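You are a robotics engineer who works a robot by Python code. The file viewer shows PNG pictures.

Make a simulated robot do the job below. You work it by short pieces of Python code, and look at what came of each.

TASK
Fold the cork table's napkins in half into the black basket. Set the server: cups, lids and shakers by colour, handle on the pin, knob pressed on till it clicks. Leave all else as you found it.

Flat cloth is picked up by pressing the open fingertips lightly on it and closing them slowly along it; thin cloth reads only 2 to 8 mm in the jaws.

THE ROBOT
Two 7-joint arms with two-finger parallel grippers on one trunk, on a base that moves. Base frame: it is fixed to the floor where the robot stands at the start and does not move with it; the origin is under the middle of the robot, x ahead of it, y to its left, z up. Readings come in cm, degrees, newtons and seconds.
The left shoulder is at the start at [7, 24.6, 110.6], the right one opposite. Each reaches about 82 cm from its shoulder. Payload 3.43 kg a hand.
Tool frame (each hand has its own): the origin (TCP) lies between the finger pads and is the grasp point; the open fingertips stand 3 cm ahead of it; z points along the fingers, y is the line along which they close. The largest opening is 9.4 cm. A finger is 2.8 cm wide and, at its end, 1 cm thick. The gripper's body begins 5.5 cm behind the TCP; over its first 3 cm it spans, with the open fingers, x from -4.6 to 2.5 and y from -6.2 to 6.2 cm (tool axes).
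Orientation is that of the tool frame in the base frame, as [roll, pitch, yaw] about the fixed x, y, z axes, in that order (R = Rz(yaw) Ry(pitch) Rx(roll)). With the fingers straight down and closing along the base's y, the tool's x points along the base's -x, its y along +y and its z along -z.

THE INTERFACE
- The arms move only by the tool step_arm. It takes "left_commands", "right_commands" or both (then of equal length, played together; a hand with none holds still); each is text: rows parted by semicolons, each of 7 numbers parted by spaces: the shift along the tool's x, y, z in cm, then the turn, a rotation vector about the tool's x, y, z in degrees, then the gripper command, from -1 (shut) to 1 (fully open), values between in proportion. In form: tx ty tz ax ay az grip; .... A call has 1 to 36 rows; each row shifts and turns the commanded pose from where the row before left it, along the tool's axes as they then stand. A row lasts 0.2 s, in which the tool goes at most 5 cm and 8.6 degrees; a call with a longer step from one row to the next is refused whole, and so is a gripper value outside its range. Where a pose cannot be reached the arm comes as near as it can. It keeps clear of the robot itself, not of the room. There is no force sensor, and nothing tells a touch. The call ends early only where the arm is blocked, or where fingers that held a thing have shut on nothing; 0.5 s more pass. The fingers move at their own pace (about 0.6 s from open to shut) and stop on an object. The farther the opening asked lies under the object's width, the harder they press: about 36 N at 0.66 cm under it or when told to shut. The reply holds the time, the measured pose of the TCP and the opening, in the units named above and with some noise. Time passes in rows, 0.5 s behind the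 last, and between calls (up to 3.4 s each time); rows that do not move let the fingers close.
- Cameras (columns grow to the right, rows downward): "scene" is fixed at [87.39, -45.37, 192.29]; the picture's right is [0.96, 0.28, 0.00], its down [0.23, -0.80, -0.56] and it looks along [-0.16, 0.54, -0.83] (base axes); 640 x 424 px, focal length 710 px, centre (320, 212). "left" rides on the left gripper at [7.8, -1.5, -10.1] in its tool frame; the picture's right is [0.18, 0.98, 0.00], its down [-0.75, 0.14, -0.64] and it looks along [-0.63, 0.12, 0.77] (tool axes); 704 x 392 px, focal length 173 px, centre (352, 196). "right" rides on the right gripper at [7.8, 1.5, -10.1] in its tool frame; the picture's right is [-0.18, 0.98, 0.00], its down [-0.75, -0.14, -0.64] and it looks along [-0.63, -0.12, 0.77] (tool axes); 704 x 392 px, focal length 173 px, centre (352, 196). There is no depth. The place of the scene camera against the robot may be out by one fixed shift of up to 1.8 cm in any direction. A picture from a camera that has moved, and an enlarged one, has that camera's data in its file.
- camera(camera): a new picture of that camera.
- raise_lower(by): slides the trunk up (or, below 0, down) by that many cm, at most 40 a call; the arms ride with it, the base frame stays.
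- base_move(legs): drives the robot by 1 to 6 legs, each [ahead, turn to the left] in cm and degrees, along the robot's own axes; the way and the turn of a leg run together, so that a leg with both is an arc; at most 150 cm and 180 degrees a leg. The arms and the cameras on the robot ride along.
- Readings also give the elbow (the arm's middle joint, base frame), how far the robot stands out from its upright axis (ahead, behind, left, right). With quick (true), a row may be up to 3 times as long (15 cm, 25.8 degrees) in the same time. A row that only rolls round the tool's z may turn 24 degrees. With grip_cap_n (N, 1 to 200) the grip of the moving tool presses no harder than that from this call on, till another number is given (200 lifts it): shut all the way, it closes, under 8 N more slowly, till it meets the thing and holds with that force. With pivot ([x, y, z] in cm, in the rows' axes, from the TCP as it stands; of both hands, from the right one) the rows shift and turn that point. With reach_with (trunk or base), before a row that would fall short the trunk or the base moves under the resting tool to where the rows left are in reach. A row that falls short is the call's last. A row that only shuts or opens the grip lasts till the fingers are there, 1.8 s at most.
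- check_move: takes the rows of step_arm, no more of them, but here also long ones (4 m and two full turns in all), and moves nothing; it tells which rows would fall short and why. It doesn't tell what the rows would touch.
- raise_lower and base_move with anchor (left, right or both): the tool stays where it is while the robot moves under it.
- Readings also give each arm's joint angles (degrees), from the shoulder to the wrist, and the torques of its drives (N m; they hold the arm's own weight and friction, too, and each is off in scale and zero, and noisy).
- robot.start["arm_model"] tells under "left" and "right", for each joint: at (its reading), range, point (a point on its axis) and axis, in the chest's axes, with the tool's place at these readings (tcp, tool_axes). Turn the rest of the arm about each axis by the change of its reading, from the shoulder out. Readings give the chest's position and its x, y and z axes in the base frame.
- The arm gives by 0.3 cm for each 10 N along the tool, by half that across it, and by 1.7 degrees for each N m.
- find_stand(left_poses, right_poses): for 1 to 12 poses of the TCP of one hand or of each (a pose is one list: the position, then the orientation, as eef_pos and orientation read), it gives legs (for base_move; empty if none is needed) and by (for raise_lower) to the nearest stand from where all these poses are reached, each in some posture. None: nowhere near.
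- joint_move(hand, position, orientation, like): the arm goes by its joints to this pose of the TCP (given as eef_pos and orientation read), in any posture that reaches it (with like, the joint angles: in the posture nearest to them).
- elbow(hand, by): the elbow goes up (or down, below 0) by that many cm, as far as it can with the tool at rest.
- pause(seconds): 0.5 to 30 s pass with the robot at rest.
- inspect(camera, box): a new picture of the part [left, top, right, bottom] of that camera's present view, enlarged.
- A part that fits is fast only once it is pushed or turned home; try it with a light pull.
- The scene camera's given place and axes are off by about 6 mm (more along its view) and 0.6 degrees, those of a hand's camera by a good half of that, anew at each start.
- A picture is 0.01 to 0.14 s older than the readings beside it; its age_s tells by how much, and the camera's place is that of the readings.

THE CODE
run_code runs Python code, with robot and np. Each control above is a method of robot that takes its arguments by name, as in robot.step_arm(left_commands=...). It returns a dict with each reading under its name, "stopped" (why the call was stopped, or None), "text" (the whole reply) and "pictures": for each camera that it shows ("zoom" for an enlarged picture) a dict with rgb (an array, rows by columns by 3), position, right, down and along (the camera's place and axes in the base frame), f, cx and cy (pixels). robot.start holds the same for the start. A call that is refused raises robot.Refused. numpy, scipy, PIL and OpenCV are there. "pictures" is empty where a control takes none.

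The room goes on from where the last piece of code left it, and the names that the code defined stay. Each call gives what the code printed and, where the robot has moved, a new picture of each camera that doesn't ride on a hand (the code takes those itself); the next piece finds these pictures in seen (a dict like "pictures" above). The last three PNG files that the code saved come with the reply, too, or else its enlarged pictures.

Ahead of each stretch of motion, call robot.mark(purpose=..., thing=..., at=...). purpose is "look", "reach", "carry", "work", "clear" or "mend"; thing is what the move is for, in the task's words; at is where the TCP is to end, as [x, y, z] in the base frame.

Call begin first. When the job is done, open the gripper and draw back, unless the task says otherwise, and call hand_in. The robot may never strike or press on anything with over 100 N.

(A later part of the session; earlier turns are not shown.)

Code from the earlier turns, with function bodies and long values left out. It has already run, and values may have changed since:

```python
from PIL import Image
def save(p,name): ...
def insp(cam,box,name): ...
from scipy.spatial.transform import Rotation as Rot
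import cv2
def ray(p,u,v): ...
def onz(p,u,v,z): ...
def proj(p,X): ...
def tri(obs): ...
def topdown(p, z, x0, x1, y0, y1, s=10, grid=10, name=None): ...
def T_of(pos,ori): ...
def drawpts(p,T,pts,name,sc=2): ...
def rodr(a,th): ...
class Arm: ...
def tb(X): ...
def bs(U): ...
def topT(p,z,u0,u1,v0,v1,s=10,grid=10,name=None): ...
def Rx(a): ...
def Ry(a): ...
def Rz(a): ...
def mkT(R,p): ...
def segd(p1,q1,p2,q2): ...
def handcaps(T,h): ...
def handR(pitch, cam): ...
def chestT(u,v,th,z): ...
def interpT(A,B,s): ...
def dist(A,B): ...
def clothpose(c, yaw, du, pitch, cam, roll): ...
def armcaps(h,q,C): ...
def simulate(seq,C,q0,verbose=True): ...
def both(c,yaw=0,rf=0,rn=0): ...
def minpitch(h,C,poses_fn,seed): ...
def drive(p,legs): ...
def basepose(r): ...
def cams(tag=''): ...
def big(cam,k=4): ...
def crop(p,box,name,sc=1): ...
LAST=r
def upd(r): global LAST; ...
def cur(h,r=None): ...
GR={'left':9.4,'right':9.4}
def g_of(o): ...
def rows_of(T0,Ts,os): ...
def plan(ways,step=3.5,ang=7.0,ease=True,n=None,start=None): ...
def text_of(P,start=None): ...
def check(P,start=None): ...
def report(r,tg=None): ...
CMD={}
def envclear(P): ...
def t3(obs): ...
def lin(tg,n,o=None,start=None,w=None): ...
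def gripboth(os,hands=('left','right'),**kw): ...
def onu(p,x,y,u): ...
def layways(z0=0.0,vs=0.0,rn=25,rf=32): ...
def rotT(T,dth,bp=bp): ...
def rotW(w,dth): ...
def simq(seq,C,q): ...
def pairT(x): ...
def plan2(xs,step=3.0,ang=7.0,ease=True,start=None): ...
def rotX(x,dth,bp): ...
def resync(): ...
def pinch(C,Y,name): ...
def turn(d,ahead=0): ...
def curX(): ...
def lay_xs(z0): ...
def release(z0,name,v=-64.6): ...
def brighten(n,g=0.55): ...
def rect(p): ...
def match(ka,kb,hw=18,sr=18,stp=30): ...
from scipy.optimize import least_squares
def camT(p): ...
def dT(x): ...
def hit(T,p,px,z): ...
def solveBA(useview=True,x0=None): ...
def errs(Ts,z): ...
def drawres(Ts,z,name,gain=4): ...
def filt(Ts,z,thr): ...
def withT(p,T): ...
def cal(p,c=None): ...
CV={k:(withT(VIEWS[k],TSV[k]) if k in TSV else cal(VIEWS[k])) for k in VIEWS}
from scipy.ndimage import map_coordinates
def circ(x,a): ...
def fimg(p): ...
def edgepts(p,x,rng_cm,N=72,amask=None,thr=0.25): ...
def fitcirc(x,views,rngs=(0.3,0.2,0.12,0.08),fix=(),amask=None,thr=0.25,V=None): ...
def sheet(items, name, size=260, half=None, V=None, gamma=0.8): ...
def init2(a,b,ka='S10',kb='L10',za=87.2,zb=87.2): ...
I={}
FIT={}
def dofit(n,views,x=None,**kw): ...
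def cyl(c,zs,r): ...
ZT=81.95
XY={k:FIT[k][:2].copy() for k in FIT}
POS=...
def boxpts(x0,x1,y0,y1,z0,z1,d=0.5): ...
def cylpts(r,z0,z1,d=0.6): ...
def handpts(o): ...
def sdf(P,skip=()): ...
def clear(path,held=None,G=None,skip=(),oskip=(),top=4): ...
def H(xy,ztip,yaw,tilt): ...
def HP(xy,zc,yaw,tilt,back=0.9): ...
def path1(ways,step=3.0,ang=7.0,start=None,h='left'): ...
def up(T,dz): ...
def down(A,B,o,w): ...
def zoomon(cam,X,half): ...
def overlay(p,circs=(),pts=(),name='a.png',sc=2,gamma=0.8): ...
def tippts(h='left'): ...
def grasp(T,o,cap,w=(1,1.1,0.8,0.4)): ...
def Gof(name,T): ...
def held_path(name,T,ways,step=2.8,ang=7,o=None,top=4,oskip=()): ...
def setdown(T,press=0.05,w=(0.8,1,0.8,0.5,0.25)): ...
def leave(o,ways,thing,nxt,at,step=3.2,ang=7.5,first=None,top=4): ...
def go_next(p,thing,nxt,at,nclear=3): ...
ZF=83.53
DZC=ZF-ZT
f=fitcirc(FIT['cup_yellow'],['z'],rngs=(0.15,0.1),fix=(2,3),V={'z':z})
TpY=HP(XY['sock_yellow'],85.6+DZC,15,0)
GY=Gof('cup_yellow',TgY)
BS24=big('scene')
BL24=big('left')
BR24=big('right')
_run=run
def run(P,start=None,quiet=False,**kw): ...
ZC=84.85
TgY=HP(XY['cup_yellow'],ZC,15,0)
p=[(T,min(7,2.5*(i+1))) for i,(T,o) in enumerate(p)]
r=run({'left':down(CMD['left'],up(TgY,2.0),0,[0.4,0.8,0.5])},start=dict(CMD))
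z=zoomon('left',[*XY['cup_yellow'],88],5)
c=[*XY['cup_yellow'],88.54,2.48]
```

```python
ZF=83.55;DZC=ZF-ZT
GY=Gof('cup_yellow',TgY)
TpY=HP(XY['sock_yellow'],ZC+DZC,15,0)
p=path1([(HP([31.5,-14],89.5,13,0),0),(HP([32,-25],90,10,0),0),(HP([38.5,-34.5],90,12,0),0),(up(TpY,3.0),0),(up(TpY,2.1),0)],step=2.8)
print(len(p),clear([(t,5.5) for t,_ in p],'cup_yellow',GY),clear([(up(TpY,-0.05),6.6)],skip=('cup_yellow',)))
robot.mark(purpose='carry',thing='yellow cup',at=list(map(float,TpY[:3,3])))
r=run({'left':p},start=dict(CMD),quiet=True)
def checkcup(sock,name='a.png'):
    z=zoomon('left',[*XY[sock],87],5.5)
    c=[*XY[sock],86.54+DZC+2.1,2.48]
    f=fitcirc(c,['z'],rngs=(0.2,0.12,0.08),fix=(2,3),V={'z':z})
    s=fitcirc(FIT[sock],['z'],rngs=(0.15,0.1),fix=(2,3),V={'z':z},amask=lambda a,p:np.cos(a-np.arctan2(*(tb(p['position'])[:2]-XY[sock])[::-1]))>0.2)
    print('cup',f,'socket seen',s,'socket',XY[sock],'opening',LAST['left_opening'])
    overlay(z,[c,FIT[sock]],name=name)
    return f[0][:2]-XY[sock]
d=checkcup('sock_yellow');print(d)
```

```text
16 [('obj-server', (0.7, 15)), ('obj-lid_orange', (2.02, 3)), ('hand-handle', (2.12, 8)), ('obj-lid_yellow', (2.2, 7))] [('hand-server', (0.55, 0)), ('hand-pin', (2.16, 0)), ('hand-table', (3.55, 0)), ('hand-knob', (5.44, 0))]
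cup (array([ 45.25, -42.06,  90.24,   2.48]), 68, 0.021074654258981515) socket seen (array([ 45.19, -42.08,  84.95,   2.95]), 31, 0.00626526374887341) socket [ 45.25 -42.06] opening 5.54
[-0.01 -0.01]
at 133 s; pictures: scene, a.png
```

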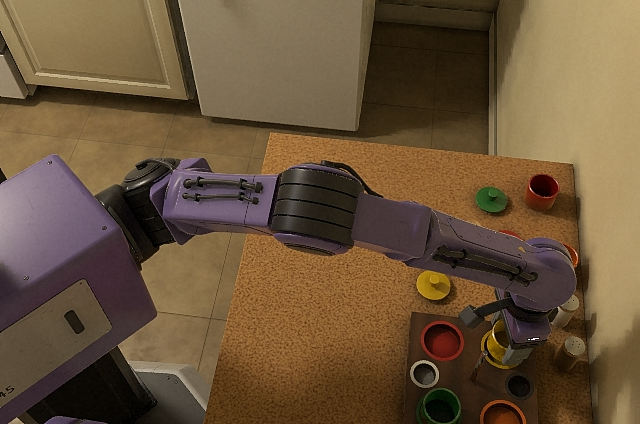

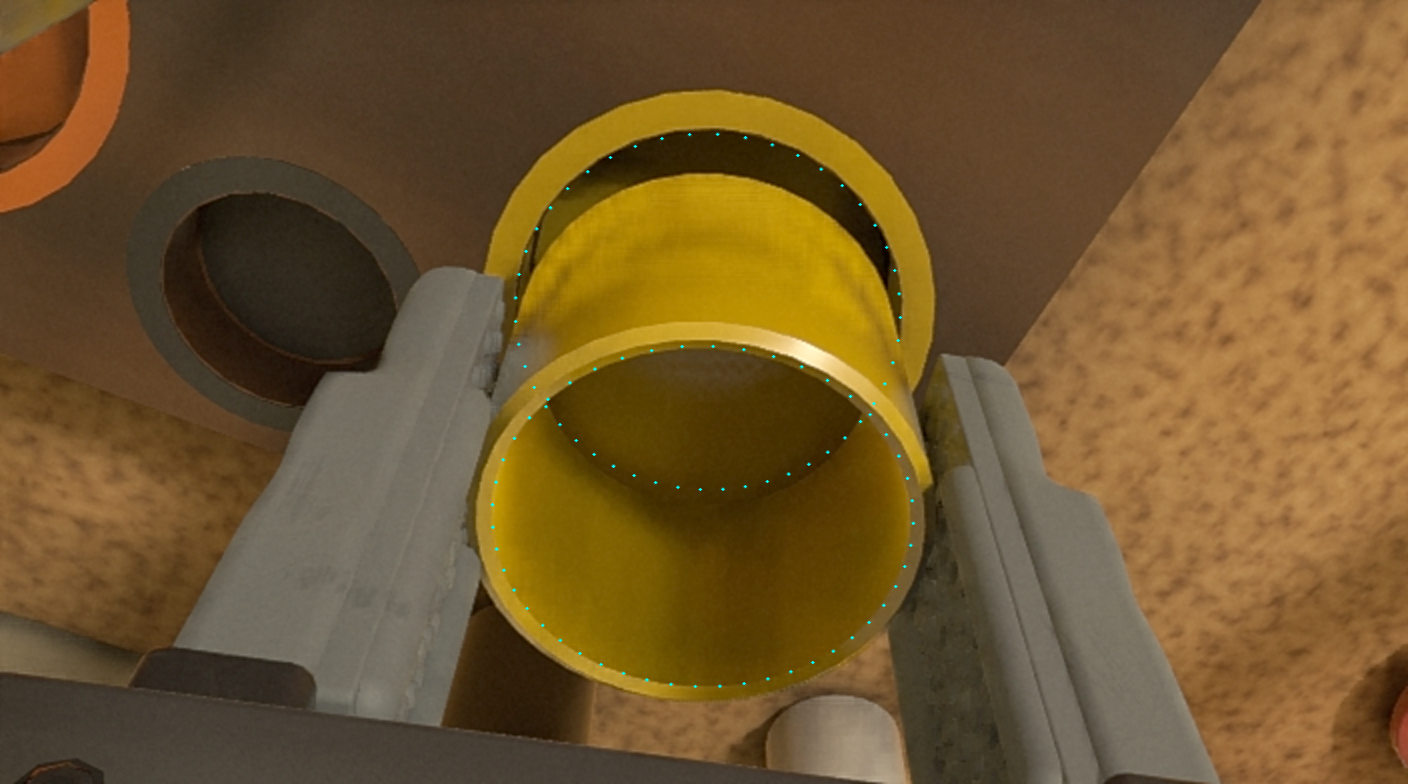

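```python
e=setdown(TpY)
assert e[2]<0.3
POS['cup_yellow']=np.array([*XY['sock_yellow'],ZF])
TgO=HP(XY['cup_orange'],85.05,15,10)
TpO=HP(XY['sock_orange'],85.05+DZC,22,10)
p=leave(6.6,[(up(TpY,4.2),6.6),(HP([49,-33],92.5,15,5),6.9),(up(TgO,5.0),7),(up(TgO,3.4),7)],None,None,None)
print(clear(down(up(TgO,3.4),TgO,7,[1]*4)))
print(robot.check_move(**text_of({'left':p+[(TgO,7)]},dict(CMD)))['text'])
r=go_next(p,'yellow cup','orange cup',TgO)
def checkpick(n,name='a.png',half=5):
    z=zoomon('left',FIT[n][:3],half)
    f=fitcirc(FIT[n],['z'],rngs=(0.15,0.1,0.06),fix=(2,3),V={'z':z});print(n,f,FIT[n]);overlay(z,[FIT[n]],tippts(),name=name)
    return f[0][:2]-FIT[n][:2]
d=checkpick('cup_orange')
GO=Gof('cup_orange',TgO)
pO=held_path('cup_orange',TgO,[up(TgO,3.5),HP([50,-31],92.3,17,10),HP([47.8,-42],93,20,10),HP([46.3,-52],91.8,22,10),up(TpO,3.2),up(TpO,2.1)],top=6)
print(clear([(up(TpO,-0.05),6.6)],skip=('cup_orange',)))
```

```text
setdown: t 133.8 opening 5.54 err [ 0.01 -0.02  0.07] ang 0.20 None
leave 11 rows [('hand-cup_yellow', (0.54, 0)), ('hand-wall', (1.09, 10)), ('hand-cup_orange', (1.18, 10)), ('hand-server', (1.7, 0))]
[('hand-cup_orange', (0.74, 1)), ('hand-wall', (1.09, 3)), ('hand-table', (1.97, 3)), ('hand-sh_white', (2.37, 3))]
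every row is in reach
at 137.1 [ 54.52 -24.57  90.52] [118.4, 38.3, -45.9, 48.1, 47.7, -69.2, 10.7] None
cup_orange (array([ 54.86, -24.51,  86.54,   2.48]), 63, 0.003031696706683768) [ 54.92 -24.53  86.54   2.48]
cup_orange 16 rows [('hand-pin', (0.68, 15)), ('obj-server', (0.7, 15)), ('hand-wall', (1.09, 1)), ('obj-sh_white', (1.43, 5)), ('obj-cup_yellow', (1.5, 11)), ('obj-wall', (1.92, 0))]
[('hand-server', (0.52, 0)), ('hand-pin', (0.65, 0)), ('hand-basket', (1.5, 0)), ('hand-table', (3.52, 0))]
at 137 s; pictures: scene, a.png
```

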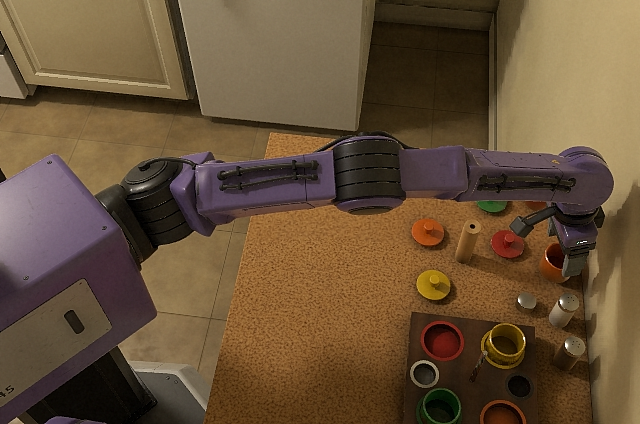

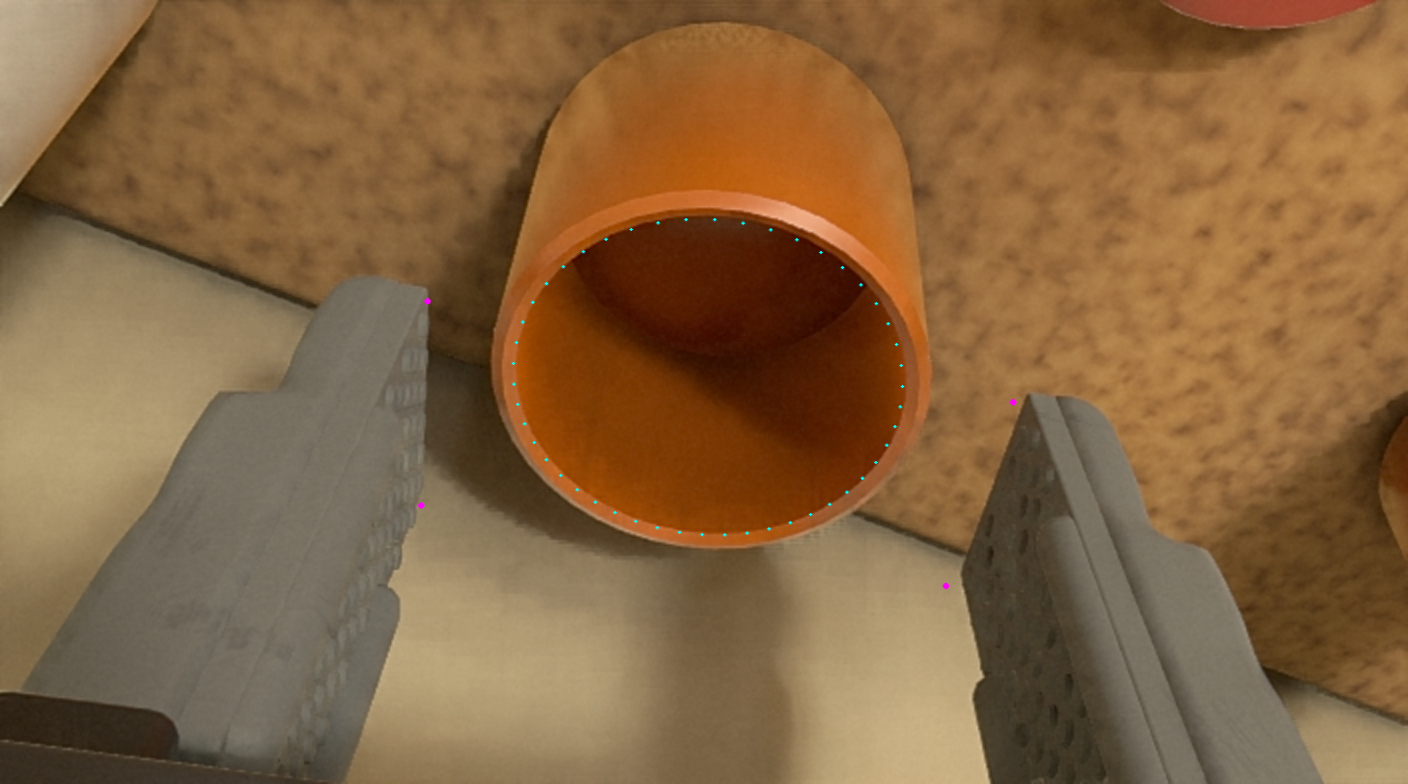

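```python
def bestyaw(xy,zc,tilt,o,skip,yaws,back=0.9,dzs=(0,2,4)):
    for y in yaws:
        c=clear([(up(HP(xy,zc,y,tilt,back),dz),o) for dz in dzs],skip=skip,top=3)
        print(y,[(k,v[0]) for k,v in c])
bestyaw(XY['sock_orange'],85.05+DZC,10,6.6,('cup_orange','server','table'),range(-70,81,15))
```

```text
-70 [('hand-cup_green', 1.34), ('hand-pin', 1.4), ('hand-basket', 3.06)]
-55 [('hand-pin', 1.08), ('hand-cup_green', 1.8), ('hand-basket', 2.25)]
-40 [('hand-pin', 1.56), ('hand-basket', 1.71), ('hand-cup_green', 2.84)]
-25 [('hand-basket', 1.45), ('hand-pin', 2.19), ('hand-cup_yellow', 3.79)]
-10 [('hand-pin', 1.1), ('hand-basket', 1.5), ('hand-cup_yellow', 3.86)]
5 [('hand-pin', -0.3), ('hand-basket', 1.55), ('hand-cup_yellow', 4.0)]
20 [('hand-pin', 0.57), ('hand-basket', 1.48), ('hand-cup_yellow', 3.92)]
35 [('hand-pin', 0.97), ('hand-basket', 1.72), ('hand-cup_green', 3.29)]
50 [('hand-pin', 0.86), ('hand-cup_green', 2.13), ('hand-basket', 2.15)]
65 [('hand-cup_green', 1.41), ('hand-pin', 1.82), ('hand-basket', 2.82)]
80 [('hand-cup_green', 1.49), ('hand-pin', 3.38), ('hand-basket', 3.82)]
at 137 s; pictures: none, as the robot has not moved
```

```python
TgO=HP(XY['cup_orange']+[-0.03,0],85.05,15,10);POS['cup_orange'][0]-=0.03
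TpO=HP(XY['sock_orange'],85.05+DZC,-25,10)
pO=held_path('cup_orange',TgO,[up(TgO,3.5),HP([49.6,-30.5],92.8,8,10),HP([47.8,-42],93.5,-8,10),HP([46.6,-52],92.3,-22,10),up(TpO,3.2),up(TpO,2.1)],top=6)
r=grasp(TgO,7,26)
assert 5.3<r['left_opening']<5.7
robot.mark(purpose='carry',thing='orange cup',at=list(map(float,TpO[:3,3])))
r=run({'left':pO},start=dict(CMD),quiet=True)
d=checkcup('sock_orange');print(d)
```

```text
cup_orange 17 rows [('obj-server', (0.7, 16)), ('hand-wall', (1.12, 1)), ('obj-sh_white', (1.93, 6)), ('obj-wall', (1.95, 0)), ('obj-cup_yellow', (2.05, 11)), ('hand-pin', (2.55, 16))]
grasp: t 139.7 opening 5.45 err [ 0.02  0.01 -0.02] None
cup (array([ 45.19, -54.1 ,  90.24,   2.48]), 70, 0.008352384615000614) socket seen (array([ 45.21, -54.09,  84.96,   2.94]), 31, 0.007166200812042193) socket [ 45.29 -54.06] opening 5.45
[-0.09 -0.04]
at 144 s; pictures: scene, a.png
```

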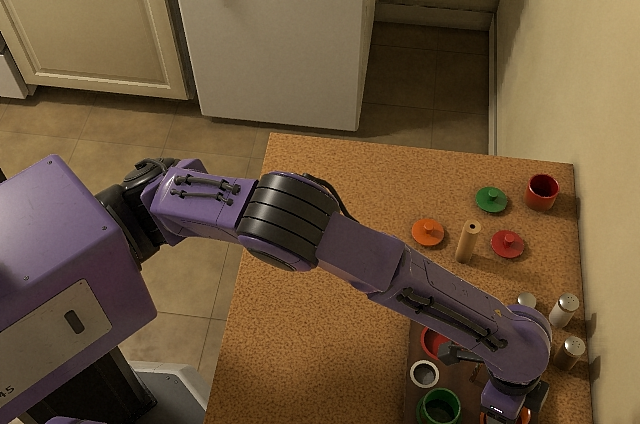

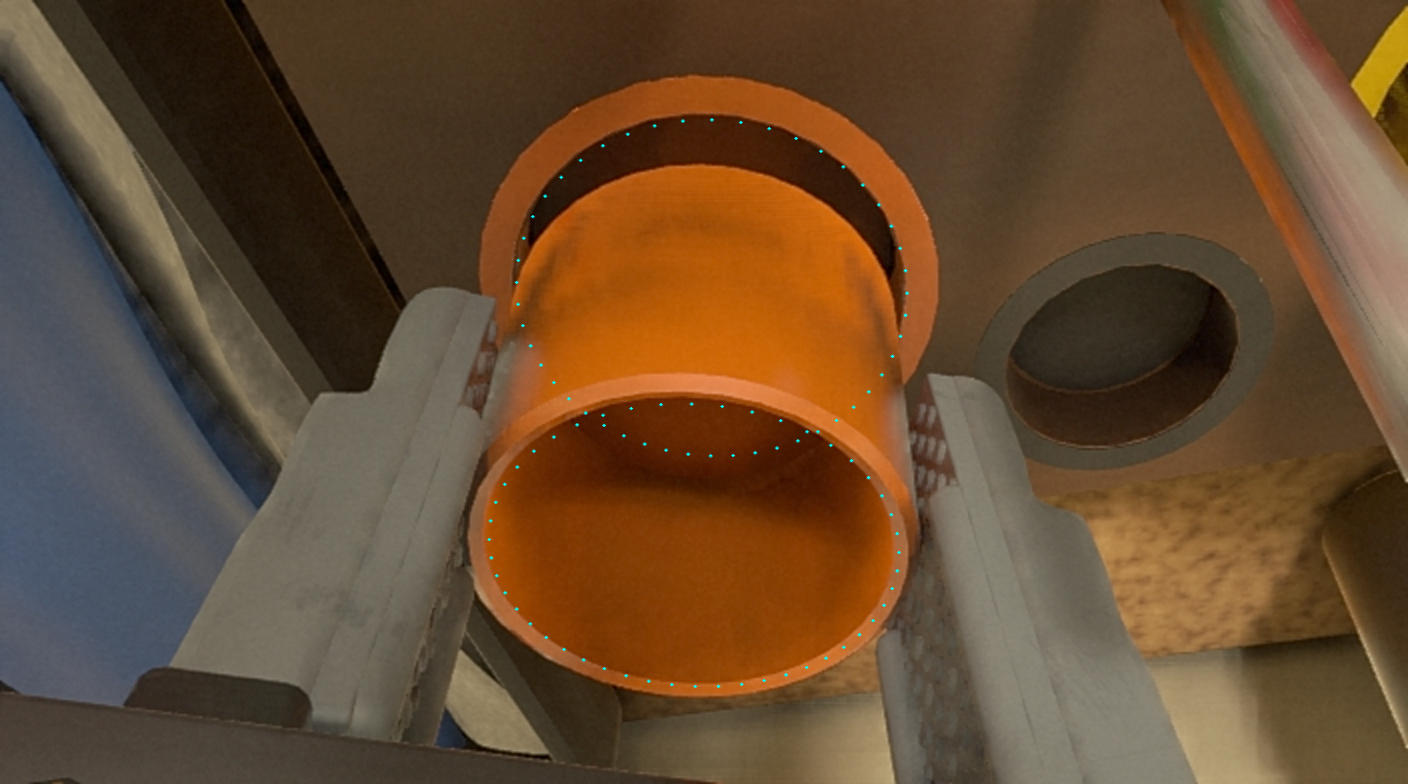

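```python
e=setdown(TpO)
assert e[2]<0.3
POS['cup_orange']=np.array([*XY['sock_orange'],ZF])
TgR=HP(XY['cup_red']+[-0.03,0],85.25,25,17);POS['cup_red'][0]-=0.03
p=leave(6.6,[(up(TpO,4.4),6.6),(HP([48,-44],94,-10,11),6.8),(HP([49.5,-26],94,12,14),7),(up(TgR,5.0),7),(up(TgR,3.3),7)],None,None,None,step=3.5)
print(clear(down(up(TgR,3.4),TgR,7,[1]*4)))
print(robot.check_move(**text_of({'left':p+[(TgR,7)]},dict(CMD)))['text'])
r=go_next(p,'orange cup','red cup',TgR)
d=checkpick('cup_red')
bestyaw(XY['sock_red'],85.25+DZC,17,6.6,('cup_red','server','table'),range(-30,61,15))
```

```text
setdown: t 144.8 opening 5.47 err [-0.03  0.04  0.01] ang 0.22 None
leave 18 rows [('hand-cup_orange', (0.54, 0)), ('hand-cup_red', (1.16, 17)), ('hand-server', (1.81, 0)), ('hand-basket', (2.16, 0))]
[('hand-cup_red', (0.74, 1)), ('hand-table', (2.03, 3)), ('hand-wall', (3.82, 3)), ('hand-handle', (4.52, 3))]
every row is in reach
at 149.5 [ 51.84 -10.06  90.52] [125.4, 50.3, -54.4, 48.3, 45.8, -59.6, 3.4] None
cup_red (array([52.43, -9.83, 86.54,  2.48]), 65, 0.004853675006069228) [52.46 -9.86 86.54  2.48]
-30 [('hand-cup_yellow', 3.96), ('hand-cup_green', 4.34), ('hand-pin', 4.67)]
-15 [('hand-cup_green', 3.92), ('hand-pin', 4.21), ('hand-lid_yellow', 4.77)]
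0 [('hand-pin', 3.23), ('hand-cup_green', 4.04), ('hand-lid_yellow', 4.71)]
15 [('hand-pin', 2.26), ('hand-cup_green', 3.73), ('hand-cup_yellow', 4.97)]
30 [('hand-pin', 1.19), ('hand-cup_green', 3.75), ('hand-cup_yellow', 3.99)]
45 [('hand-pin', 0.94), ('hand-cup_yellow', 3.0), ('hand-cup_green', 4.38)]
60 [('hand-pin', 0.47), ('hand-cup_yellow', 2.03), ('hand-cup_green', 5.45)]
at 150 s; pictures: scene, a.png
```

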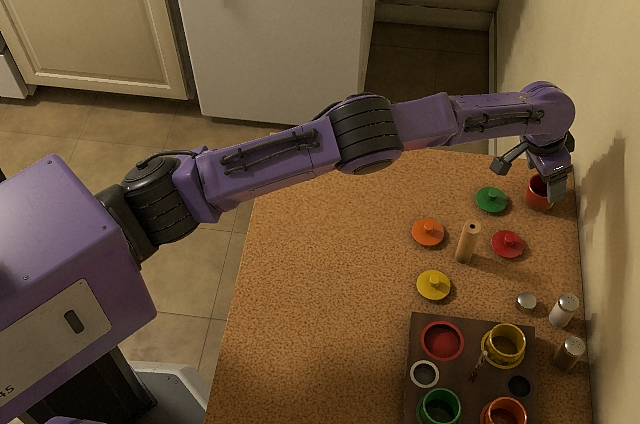

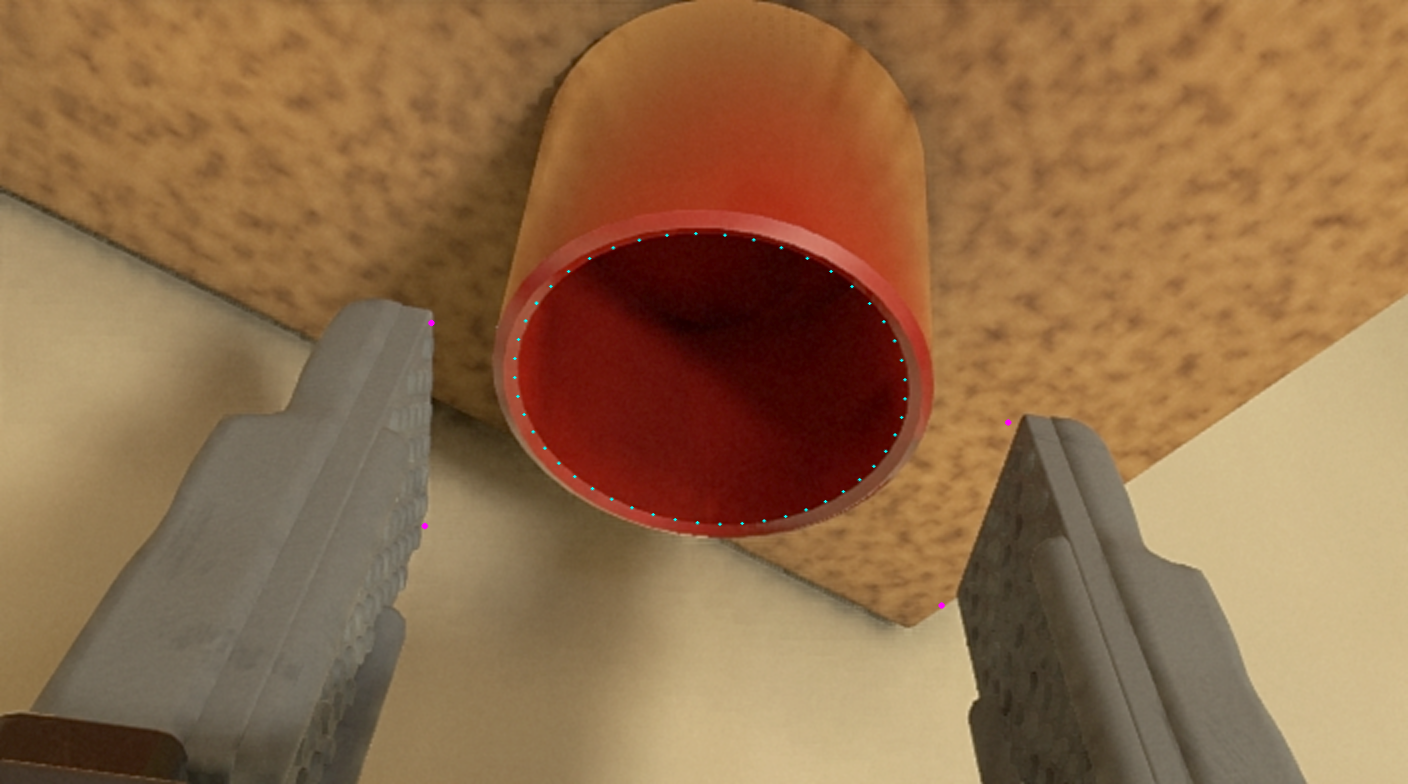

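```python
TpR=HP(XY['sock_red'],85.25+DZC,0,17)
pR=held_path('cup_red',TgR,[up(TgR,3.5),HP([48.5,-20],90.6,15,17),HP([44,-30.5],90.8,8,17),HP([37.5,-39],90.5,2,17),up(TpR,3.0),up(TpR,2.1)],top=6)
r=grasp(TgR,7,26)
assert 5.3<r['left_opening']<5.7
robot.mark(purpose='carry',thing='red cup',at=list(map(float,TpR[:3,3])))
r=run({'left':pR},start=dict(CMD),quiet=True)
d=checkcup('sock_red');print(d)
```

```text
cup_red 17 rows [('obj-server', (0.7, 16)), ('hand-handle', (1.74, 9)), ('obj-lid_red', (2.38, 5)), ('hand-cup_yellow', (2.59, 12)), ('obj-cup_yellow', (2.62, 12)), ('hand-server', (2.73, 16))]
grasp: t 152.4 opening 5.47 err [-0.05 -0.05  0.02] None
cup (array([ 35.78, -42.02,  90.24,   2.48]), 56, 0.03129816175755811) socket seen (array([ 35.62, -42.08,  84.95,   2.94]), 31, 0.008048112610652759) socket [ 35.65 -42.09] opening 5.49
[0.13 0.07]
at 156 s; pictures: scene, a.png
```

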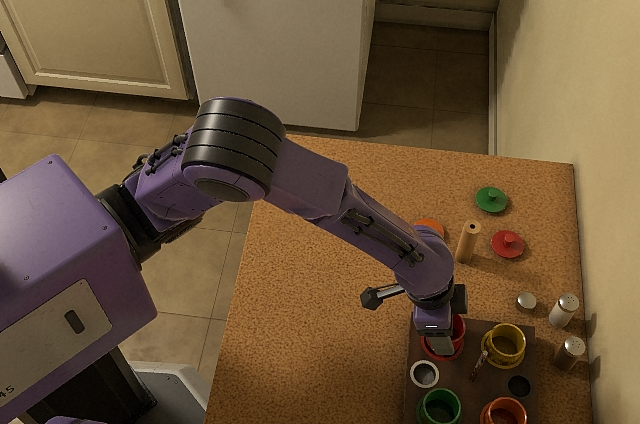

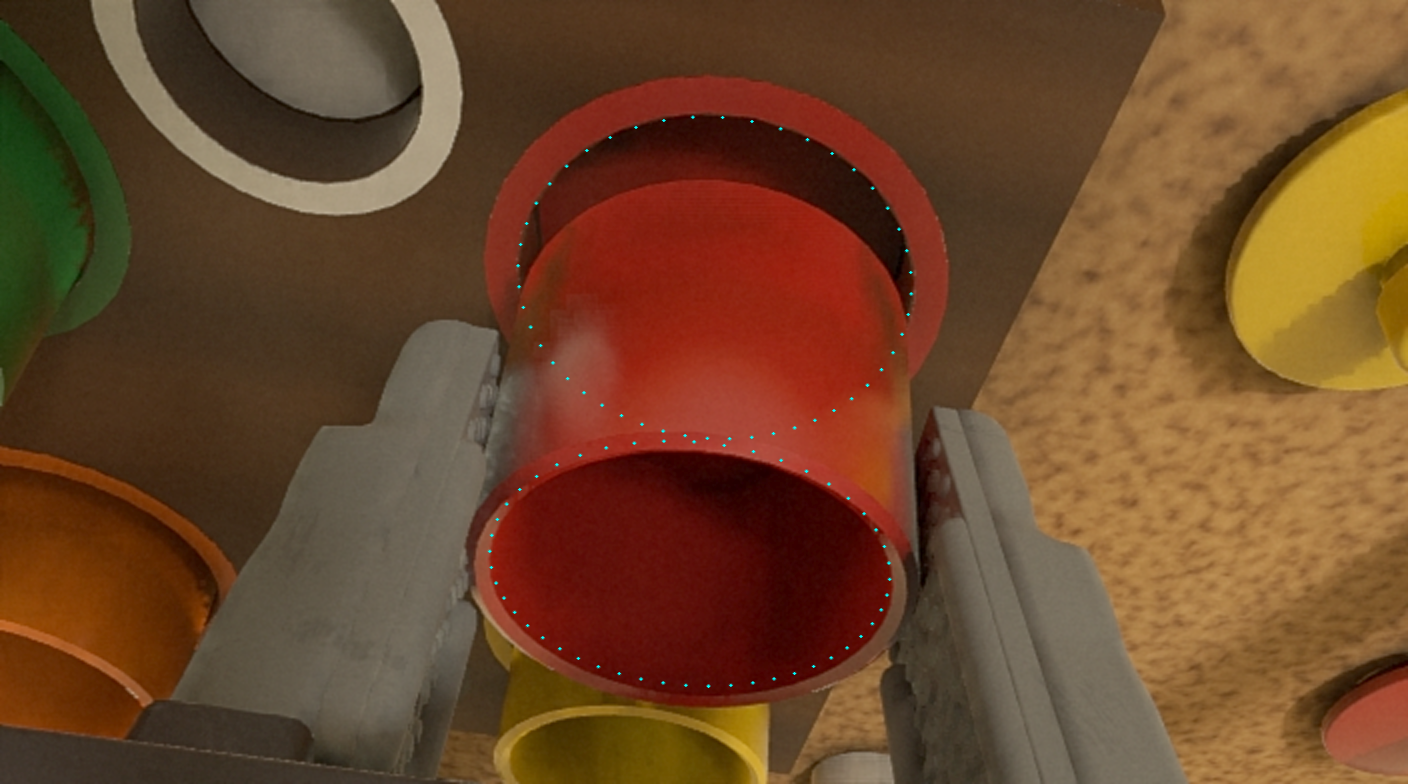

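```python
def circ6(x,a,r,h):
    R=Rot.from_rotvec(np.radians([x[3],x[4],0])).as_matrix()
    return bs(np.stack([r*np.cos(a),r*np.sin(a),np.full_like(a,h)],-1)@R.T+x[:3])
def side6(x,p,r,hs,sgn):
    R=Rot.from_rotvec(np.radians([x[3],x[4],0])).as_matrix();c=(tb(p['position'])-x[:3])@R
    d=np.hypot(c[0],c[1]);a=np.arctan2(c[1],c[0])+sgn*np.arccos(r/d)
    return bs(np.stack([np.full_like(hs,r*np.cos(a)),np.full_like(hs,r*np.sin(a)),hs],-1)@R.T+x[:3])
def featpts(x,p,ft):
    """returns 3D pts and 3D tangent-neighbours"""
    if ft[0]=='c':
        _,r,h,a0,a1=ft;c=tb(p['position'])-x[:3];ac=np.arctan2(c[1],c[0]);a=ac+np.radians(np.linspace(a0,a1,max(6,int((a1-a0)/6))))
        return circ6(x,a,r,h),circ6(x,a+0.01,r,h)
    _,r,h0,h1,sgn=ft;hs=np.linspace(h0,h1,max(5,int((h1-h0)*5)))
    return side6(x,p,r,hs,sgn),side6(x,p,r,hs+0.02,sgn)
def fitcyl(x,obs,rngs=(0.25,0.15,0.1,0.06),fix=(),thr=0.2,prior=None):
    x=np.array(x,float);free=[i for i in range(5) if i not in fix];x0=x.copy()
    for rg in rngs:
        E=[]
        for p,fts in obs:
            F=fimg(p);H_,W_=F.shape[:2]
            for ft in fts:
                A,B=featpts(x,p,ft);uv=proj(p,A);t=proj(p,B)-uv;t/=np.linalg.norm(t,axis=1)[:,None];n=np.c_[t[:,1],-t[:,0]]
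                sc=((A-p['position'])@p['along'])/p['f'];idx=[];q_=[]
                for i in range(len(uv)):
                    if not(8<uv[i,0]<W_-8 and 8<uv[i,1]<H_-8):continue
                    k=max(rg/sc[i],1.5);s=np.arange(-k-1,k+1.01,0.25);q=uv[i]+s[:,None]*n[i]-0.5
                    v=np.stack([map_coordinates(F[...,c],[q[:,1],q[:,0]],order=1) for c in range(3)],1)
                    g=np.linalg.norm(v[4:]-v[:-4],axis=1);j=np.argmax(g)
                    if g[j]<thr or j==0 or j==len(g)-1:continue
                    idx.append(i);q_.append(uv[i]+s[j+2]*n[i])
                if idx:E.append((p,ft,idx,np.array(q_),n[idx],sc[idx]))
        def f(y):
            xx=x.copy();xx[free]=y
            r=[((proj(p,featpts(xx,p,ft)[0][idx])-q)*n).sum(1)*sc for p,ft,idx,q,n,sc in E]
            if prior is not None: r.append((xx-x0)*0.02/np.array(prior))
            return np.concatenate(r)
        s=least_squares(f,x[free],loss='cauchy',f_scale=max(rg/4,0.02));x[free]=s.x
    r=f(s.x)
    return x,len(r),round(float(np.median(np.abs(r))),3)
def showcyl(x,obs,names=('a.png','b.png','c.png'),extra=(),sc=2):
    for (p,fts),nm in zip(obs,names):
        im=cv2.resize(p['rgb'],None,fx=sc,fy=sc,interpolation=cv2.INTER_CUBIC);im=(255*(im/255)**0.75).astype(np.uint8)
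        for xx,ff,col in [(x,fts,(0,255,255))]+[(e[0],e[1],(255,0,255)) for e in extra]:
            for ft in ff:
                for q in proj(p,featpts(np.array(xx,float),p,ft)[0])*sc-0.5: cv2.circle(im,(int(q[0]*8),int(q[1]*8)),8,col,-1,cv2.LINE_AA,3)
        Image.fromarray(im).save(nm)
zL=zoomon('left',[*XY['sock_red'],87],5.5);zR=zoomon('right',[*XY['sock_red'],88],5.5)
obs=[(zL,[('c',2.48,4.6,-180,180),('c',2.75,0.0,-60,60),('s',2.75,0.2,1.8,1),('s',2.75,0.2,1.8,-1)]),(zR,[('c',2.75,0,-70,70),('s',2.75,0.2,1.8,1),('s',2.75,0.2,1.8,-1)])]
x=fitcyl([*XY['sock_red'],ZF+2.1,0,0],obs[:1]);print(x)
showcyl(x[0],obs)
```

```text
code78:7: RuntimeWarning: invalid value encountered in arccos
  d=np.hypot(c[0],c[1]);a=np.arctan2(c[1],c[0])+sgn*np.arccos(r/d)
(array([ 35.81, -42.04,  85.72,   0.07,  -0.94]), 78, 0.014)
at 156 s; pictures: a.png, b.png
```

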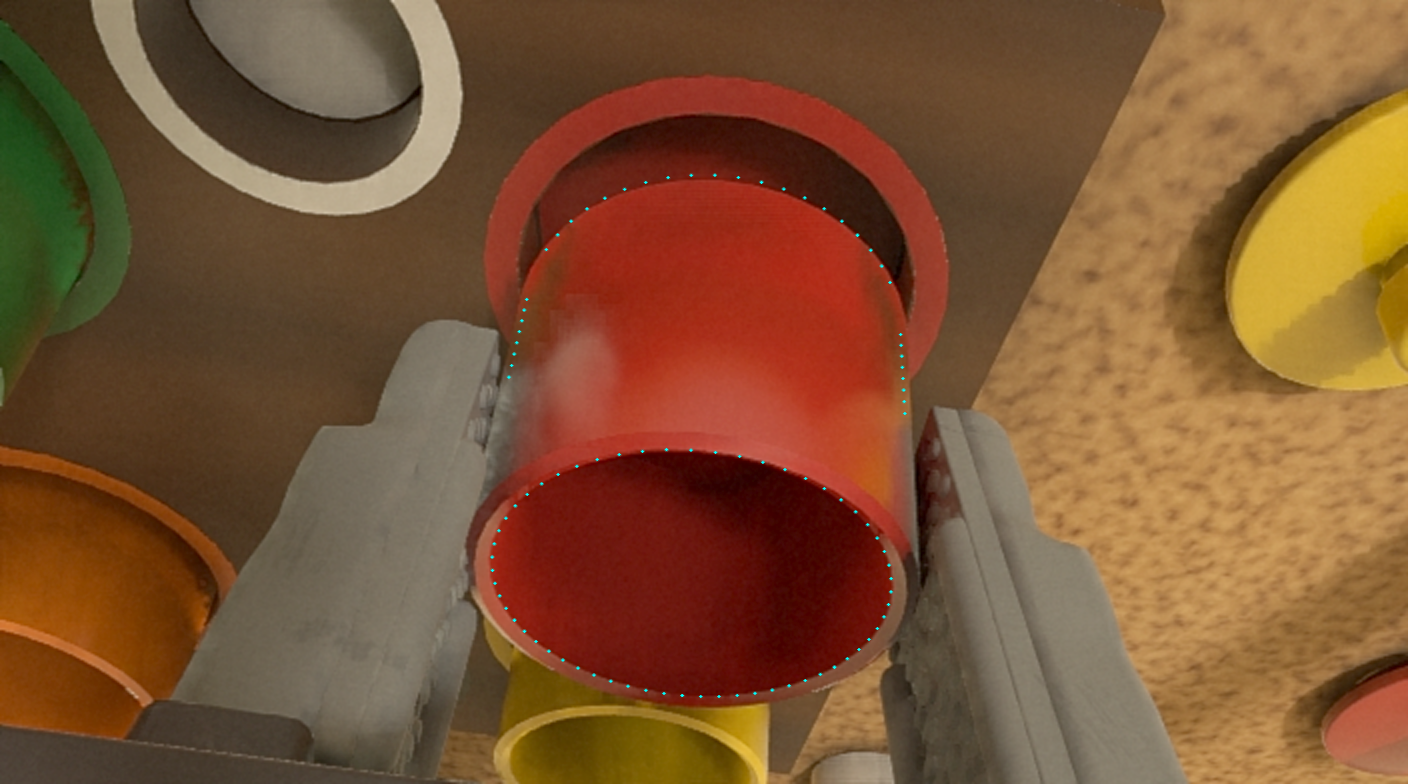

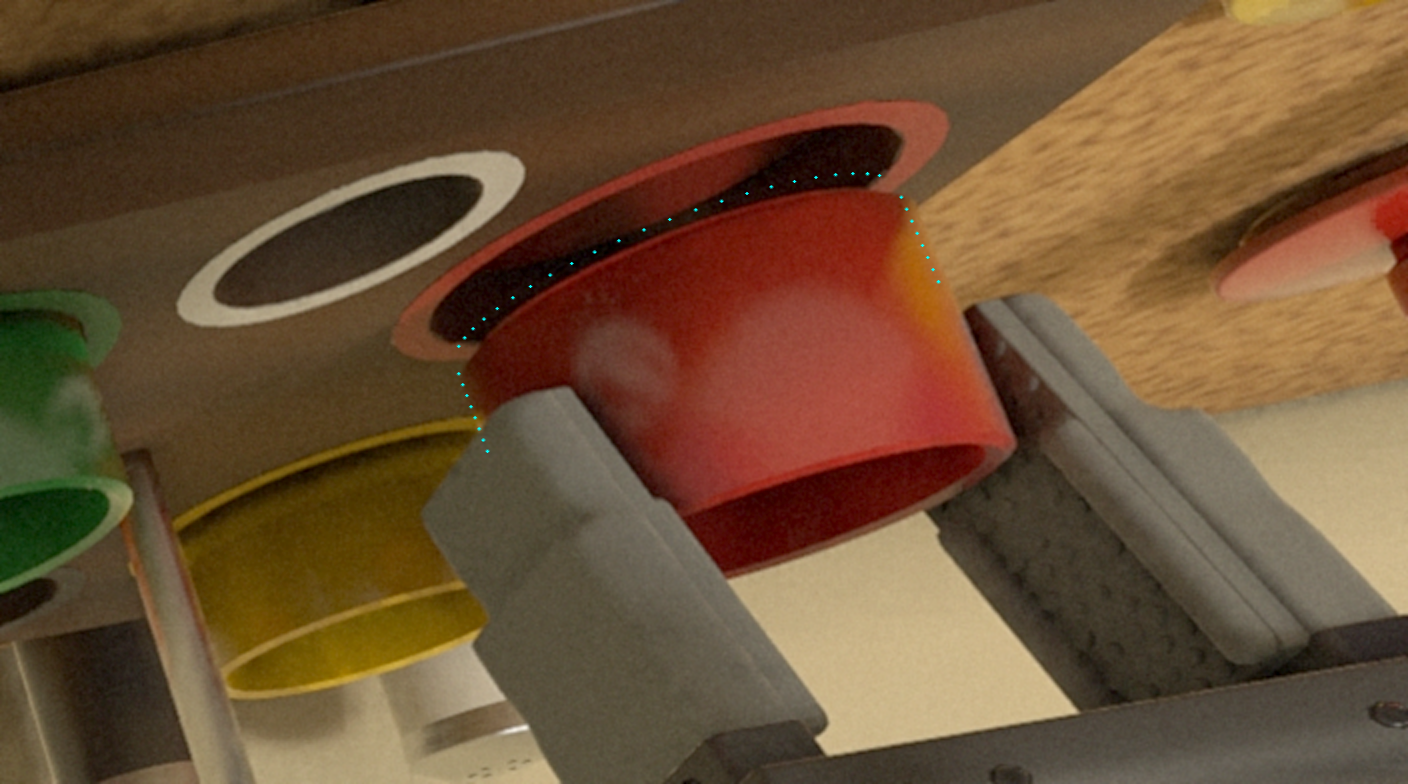

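```python
TpR=HP(XY['sock_red']+[-0.13,-0.04],85.25+DZC,0,17)
p=down(CMD['left'],up(TpR,1.7),0,[1])+down(up(TpR,1.7),up(TpR,-0.1),0,[1,0.9,0.6,0.3])
r=run({'left':p},start=dict(CMD))
POS['cup_red']=np.array([*XY['sock_red'],ZF])
ZL=84.2
for n in ['lid_yellow','lid_orange','lid_green','lid_red']:
    print(n);bestyaw(XY[n],ZL,0,3.4,(n,'table'),range(-45,61,15),dzs=(0,1))
```

```text
t 157.5 stopped: None chest z 110.65 base [-28.31 -52.34 -40.9 ]
left tcp(table) [ 34.89 -42.11  88.8 ] open 5.49 q [148.1, 5.7, -35.6, 120.6, 46.4, -19.4, -24.4] tq [11.18, -5.74, -1.64, -5.16, 0.05, 0.3, -0.02] err [-0.02  0.02  0.04] 0.12deg
right tcp(table) [  6.41 -76.07 100.97] open 4.01 q [88.1, 26.9, 101.0, 125.8, -89.5, -98.3, 93.4] tq [15.68, -1.74, 6.42, 0.26, -0.69, -0.08, -0.21]
lid_yellow
-45 [('hand-handle', 0.64), ('hand-server', 2.78), ('hand-cup_red', 5.19)]
-30 [('hand-handle', 0.7), ('hand-server', 2.52), ('hand-cup_red', 4.3)]
-15 [('hand-handle', 0.24), ('hand-server', 2.52), ('hand-cup_red', 4.0)]
0 [('hand-handle', 1.01), ('hand-server', 2.79), ('hand-cup_red', 4.17)]
15 [('hand-server', 2.52), ('hand-handle', 2.54), ('hand-cup_red', 4.2)]
30 [('hand-handle', 2.07), ('hand-server', 2.52), ('hand-cup_red', 4.0)]
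45 [('hand-handle', 2.34), ('hand-server', 2.78), ('hand-cup_red', 4.21)]
60 [('hand-handle', 2.4), ('hand-server', 3.29), ('hand-cup_red', 5.0)]
lid_orange
-45 [('hand-handle', 1.28), ('hand-lid_yellow', 5.21), ('hand-lid_green', 8.02)]
-30 [('hand-handle', 1.53), ('hand-lid_yellow', 4.69), ('hand-lid_green', 7.83)]
-15 [('hand-handle', 1.27), ('hand-lid_yellow', 4.49), ('hand-lid_green', 7.99)]
0 [('hand-handle', 1.28), ('hand-lid_yellow', 4.65), ('hand-lid_green', 8.47)]
15 [('hand-handle', 1.3), ('hand-lid_yellow', 4.69), ('hand-lid_green', 9.21)]
30 [('hand-handle', -0.15), ('hand-lid_yellow', 4.49), ('hand-lid_red', 8.62)]
45 [('hand-handle', -0.15), ('hand-lid_yellow', 4.65), ('hand-lid_red', 8.03)]
60 [('hand-handle', -0.15), ('hand-lid_yellow', 5.14), ('hand-lid_red', 7.73)]
lid_green
-45 [('hand-lid_red', 4.63), ('hand-handle', 5.28), ('hand-lid_orange', 8.02)]
-30 [('hand-lid_red', 4.14), ('hand-handle', 5.62), ('hand-lid_orange', 7.83)]
-15 [('hand-lid_red', 3.77), ('hand-handle', 5.73), ('hand-lid_orange', 7.99)]
0 [('hand-lid_red', 3.72), ('hand-handle', 5.28), ('hand-lid_orange', 8.47)]
15 [('hand-lid_red', 3.94), ('hand-handle', 5.64), ('hand-lid_orange', 9.21)]
30 [('hand-lid_red', 3.78), ('hand-handle', 5.3), ('hand-lid_orange', 9.89)]
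45 [('hand-lid_red', 3.72), ('hand-handle', 3.81), ('hand-wall', 9.63)]
60 [('hand-handle', 3.72), ('hand-lid_red', 4.02), ('hand-wall', 9.17)]
lid_red
-45 [('hand-handle', 0.14), ('hand-lid_green', 4.63), ('hand-wall', 6.72)]
-30 [('hand-handle', 1.06), ('hand-lid_green', 4.14), ('hand-knob', 6.83)]
-15 [('hand-handle', 2.59), ('hand-lid_green', 3.77), ('hand-knob', 6.45)]
0 [('hand-handle', 3.65), ('hand-lid_green', 3.72), ('hand-knob', 6.46)]
15 [('hand-handle', 3.65), ('hand-lid_green', 3.94), ('hand-knob', 6.7)]
30 [('hand-handle', 3.65), ('hand-lid_green', 3.78), ('hand-knob', 6.46)]
45 [('hand-lid_green', 3.72), ('hand-handle', 3.74), ('hand-knob', 6.45)]
60 [('hand-handle', 2.67), ('hand-lid_green', 4.02), ('hand-wall', 6.26)]
at 157 s; pictures: scene
```

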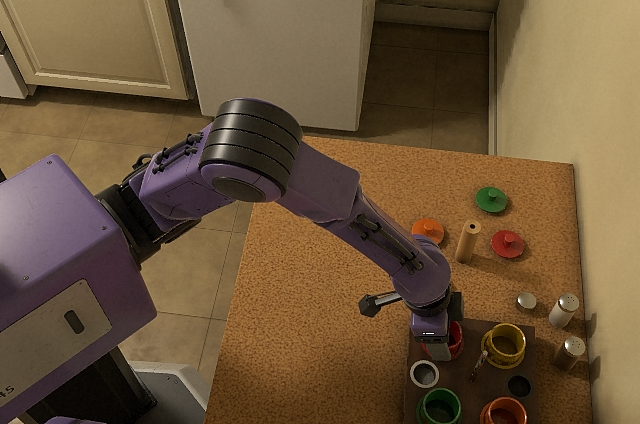

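```python
TgL=HP(XY['lid_yellow'],ZL,18,0)
p=leave(6.6,[(up(CMD['left'],4.2),6.6),(HP([34,-34],91.5,14,4),4.5),(up(TgL,4.0),3.5),(up(TgL,2.3),3.5)],None,None,None,step=3)
r=go_next(p,'red cup','yellow lid',TgL)
d=checkpick('lid_yellow')
BS25=big('scene');BL25=big('left');BR25=big('right')
CV['S25']=cal(BS25);CV['L25']=cal(BL25);CV['R25']=cal(BR25)
it=[]
for c in ['red','yellow','green','orange']:
    it+=dofit('rim_'+c,['S25','L25','R25'],x=[*XY['sock_'+c],88.15,2.48],rngs=(0.2,0.12,0.08),fix=(3,))
    print('   offset',FIT['rim_'+c][:2]-XY['sock_'+c])
sheet(it,'b.png',size=220)
```

```text
leave 9 rows [('hand-cup_red', (0.5, 0)), ('hand-lid_yellow', (1.09, 8)), ('hand-server', (1.61, 0)), ('hand-handle', (3.22, 8))]
at 161.1 [ 33.86 -30.95  88.6 ] [141.8, 13.9, -51.6, 109.0, 46.3, -47.9, -4.8] None
lid_yellow (array([ 33.89, -31.01,  82.94,   2.9 ]), 54, 0.02027152507317087) [ 33.94 -31.02  82.94   2.9 ]
rim_red [ 35.51 -42.08  88.11   2.48] 202 0.025
   offset [-0.15  0.01]
rim_yellow [ 45.36 -41.96  88.09   2.48] 195 0.021
   offset [0.11 0.09]
rim_green [ 35.7  -53.99  88.16   2.48] 136 0.012
   offset [0.01 0.09]
rim_orange [ 45.27 -54.08  88.23   2.48] 131 0.013
   offset [-0.01 -0.02]
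at 161 s; pictures: scene, a.png, b.png
```

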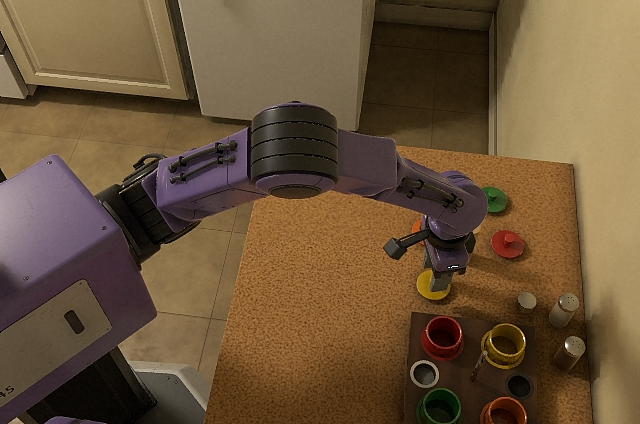

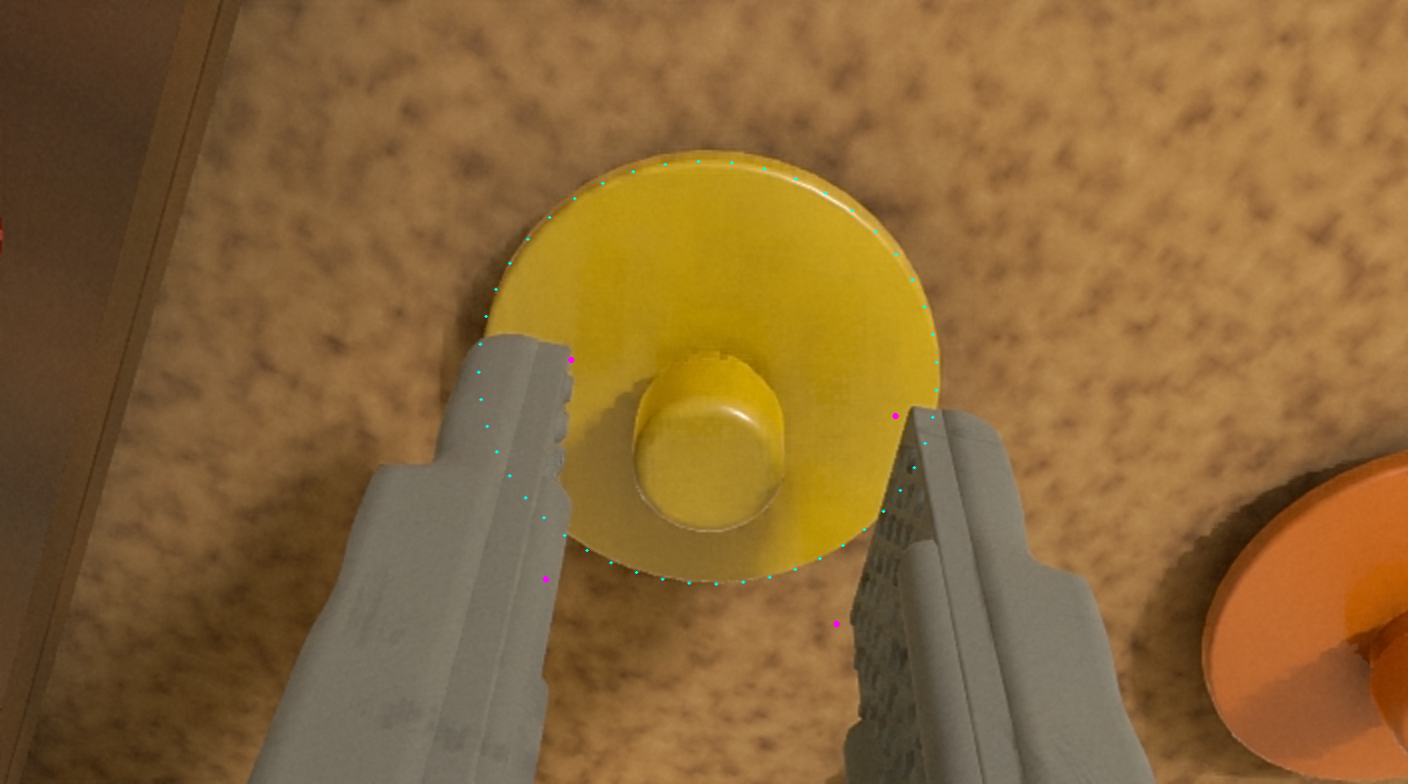

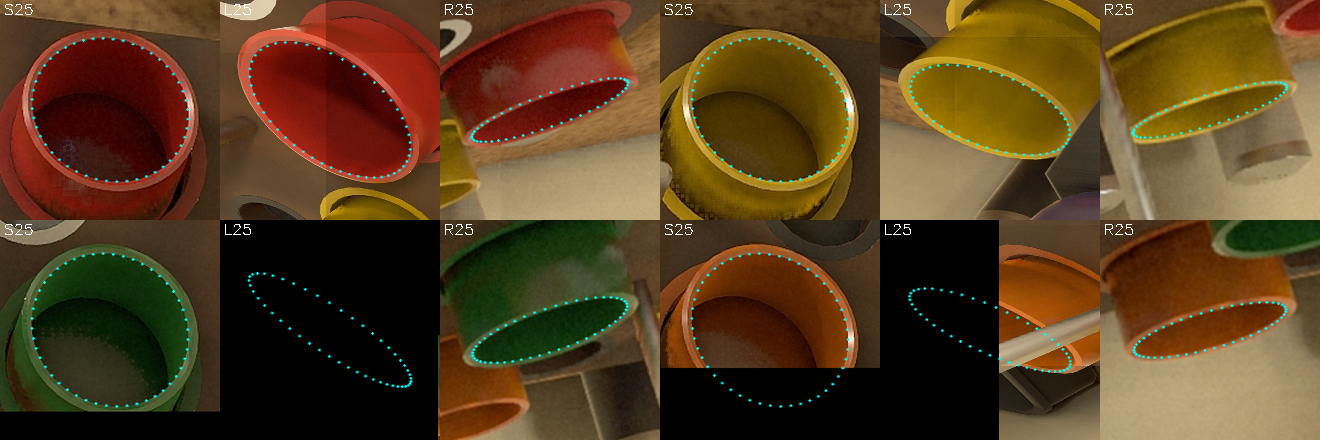

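```python
for c in ['red','yellow','green','orange']:
    dofit('rim_'+c,['S25'],x=[*FIT['rim_'+c][:2],88.15,2.48],rngs=(0.15,0.1,0.06),fix=(2,3))
    XY['rim_'+c]=FIT['rim_'+c][:2].copy();POS['cup_'+c]=np.array([*XY['rim_'+c],ZF])
DZL=88.15-(ZT+0.65)
TpL=HP(XY['rim_yellow'],ZL+DZL,15,0)
pL=held_path('lid_yellow',TgL,[up(TgL,4.5),HP([37.5,-35.5],92.6,17,0),up(TpL,2.4),up(TpL,1.1)],top=5,step=2.6)
r=grasp(TgL,3.5,22,w=(1,1,0.5))
assert 1.5<r['left_opening']<2.0
robot.mark(purpose='carry',thing='yellow lid',at=list(map(float,TpL[:3,3])))
r=run({'left':pL},start=dict(CMD),quiet=True)
def checklid(c,show=True):
    xy=XY['rim_'+c]
    zL=zoomon('left',[*xy,89],5);zR=zoomon('right',[*xy,89],4)
    x0=[*xy,ZT+DZL+1.1,0,0]
    obs=[(zL,[('c',2.9,0.68,-55,55),('c',2.9,0.98,125,235)]),(zR,[('c',2.9,0.68,-80,80)])]
    x=fitcyl(x0,obs[:1],fix=(2,3,4),rngs=(0.2,0.12,0.08));
    oc=[(zL,[('c',2.78,4.55,-50,50)]),(zR,[('c',2.48,4.6,-70,70)])]
    xc=fitcyl([*xy,ZF,0,0],oc[:1],fix=(2,3,4),rngs=(0.12,0.08))
    print('lid',x,'cup',xc,'target',xy,'opening',LAST['left_opening'])
    showcyl(x0,obs,extra=[([*xy,ZF,0,0],[('c',2.48,4.6,-90,90)])])
    return x[0][:2]-xy
d=checklid('yellow');print(d)
```

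```text
rim_red [ 35.52 -42.1   88.15   2.48] 71 0.008
rim_yellow [ 45.36 -41.98  88.15   2.48] 72 0.009
rim_green [ 35.7  -53.99  88.15   2.48] 64 0.007
rim_orange [ 45.29 -54.05  88.15   2.48] 45 0.007
lid_yellow 11 rows [('obj-cup_yellow', (0.47, 10)), ('hand-cup_yellow', (1.8, 10)), ('obj-cup_red', (2.27, 6)), ('hand-table', (2.36, 0)), ('hand-handle', (2.54, 0))]
grasp: t 163.2 opening 1.66 err [-0.07  0.03  0.02] None
lid (array([ 45.3, -42. ,  88.6,   0. ,   0. ]), 16, 0.022) cup (array([ 45.47, -42.1 ,  83.55,   0.  ,   0.  ]), 13, 0.023) target [ 45.36 -41.98] opening 0.0
[-0.06 -0.02]
at 166 s; pictures: scene, a.png, b.png
```

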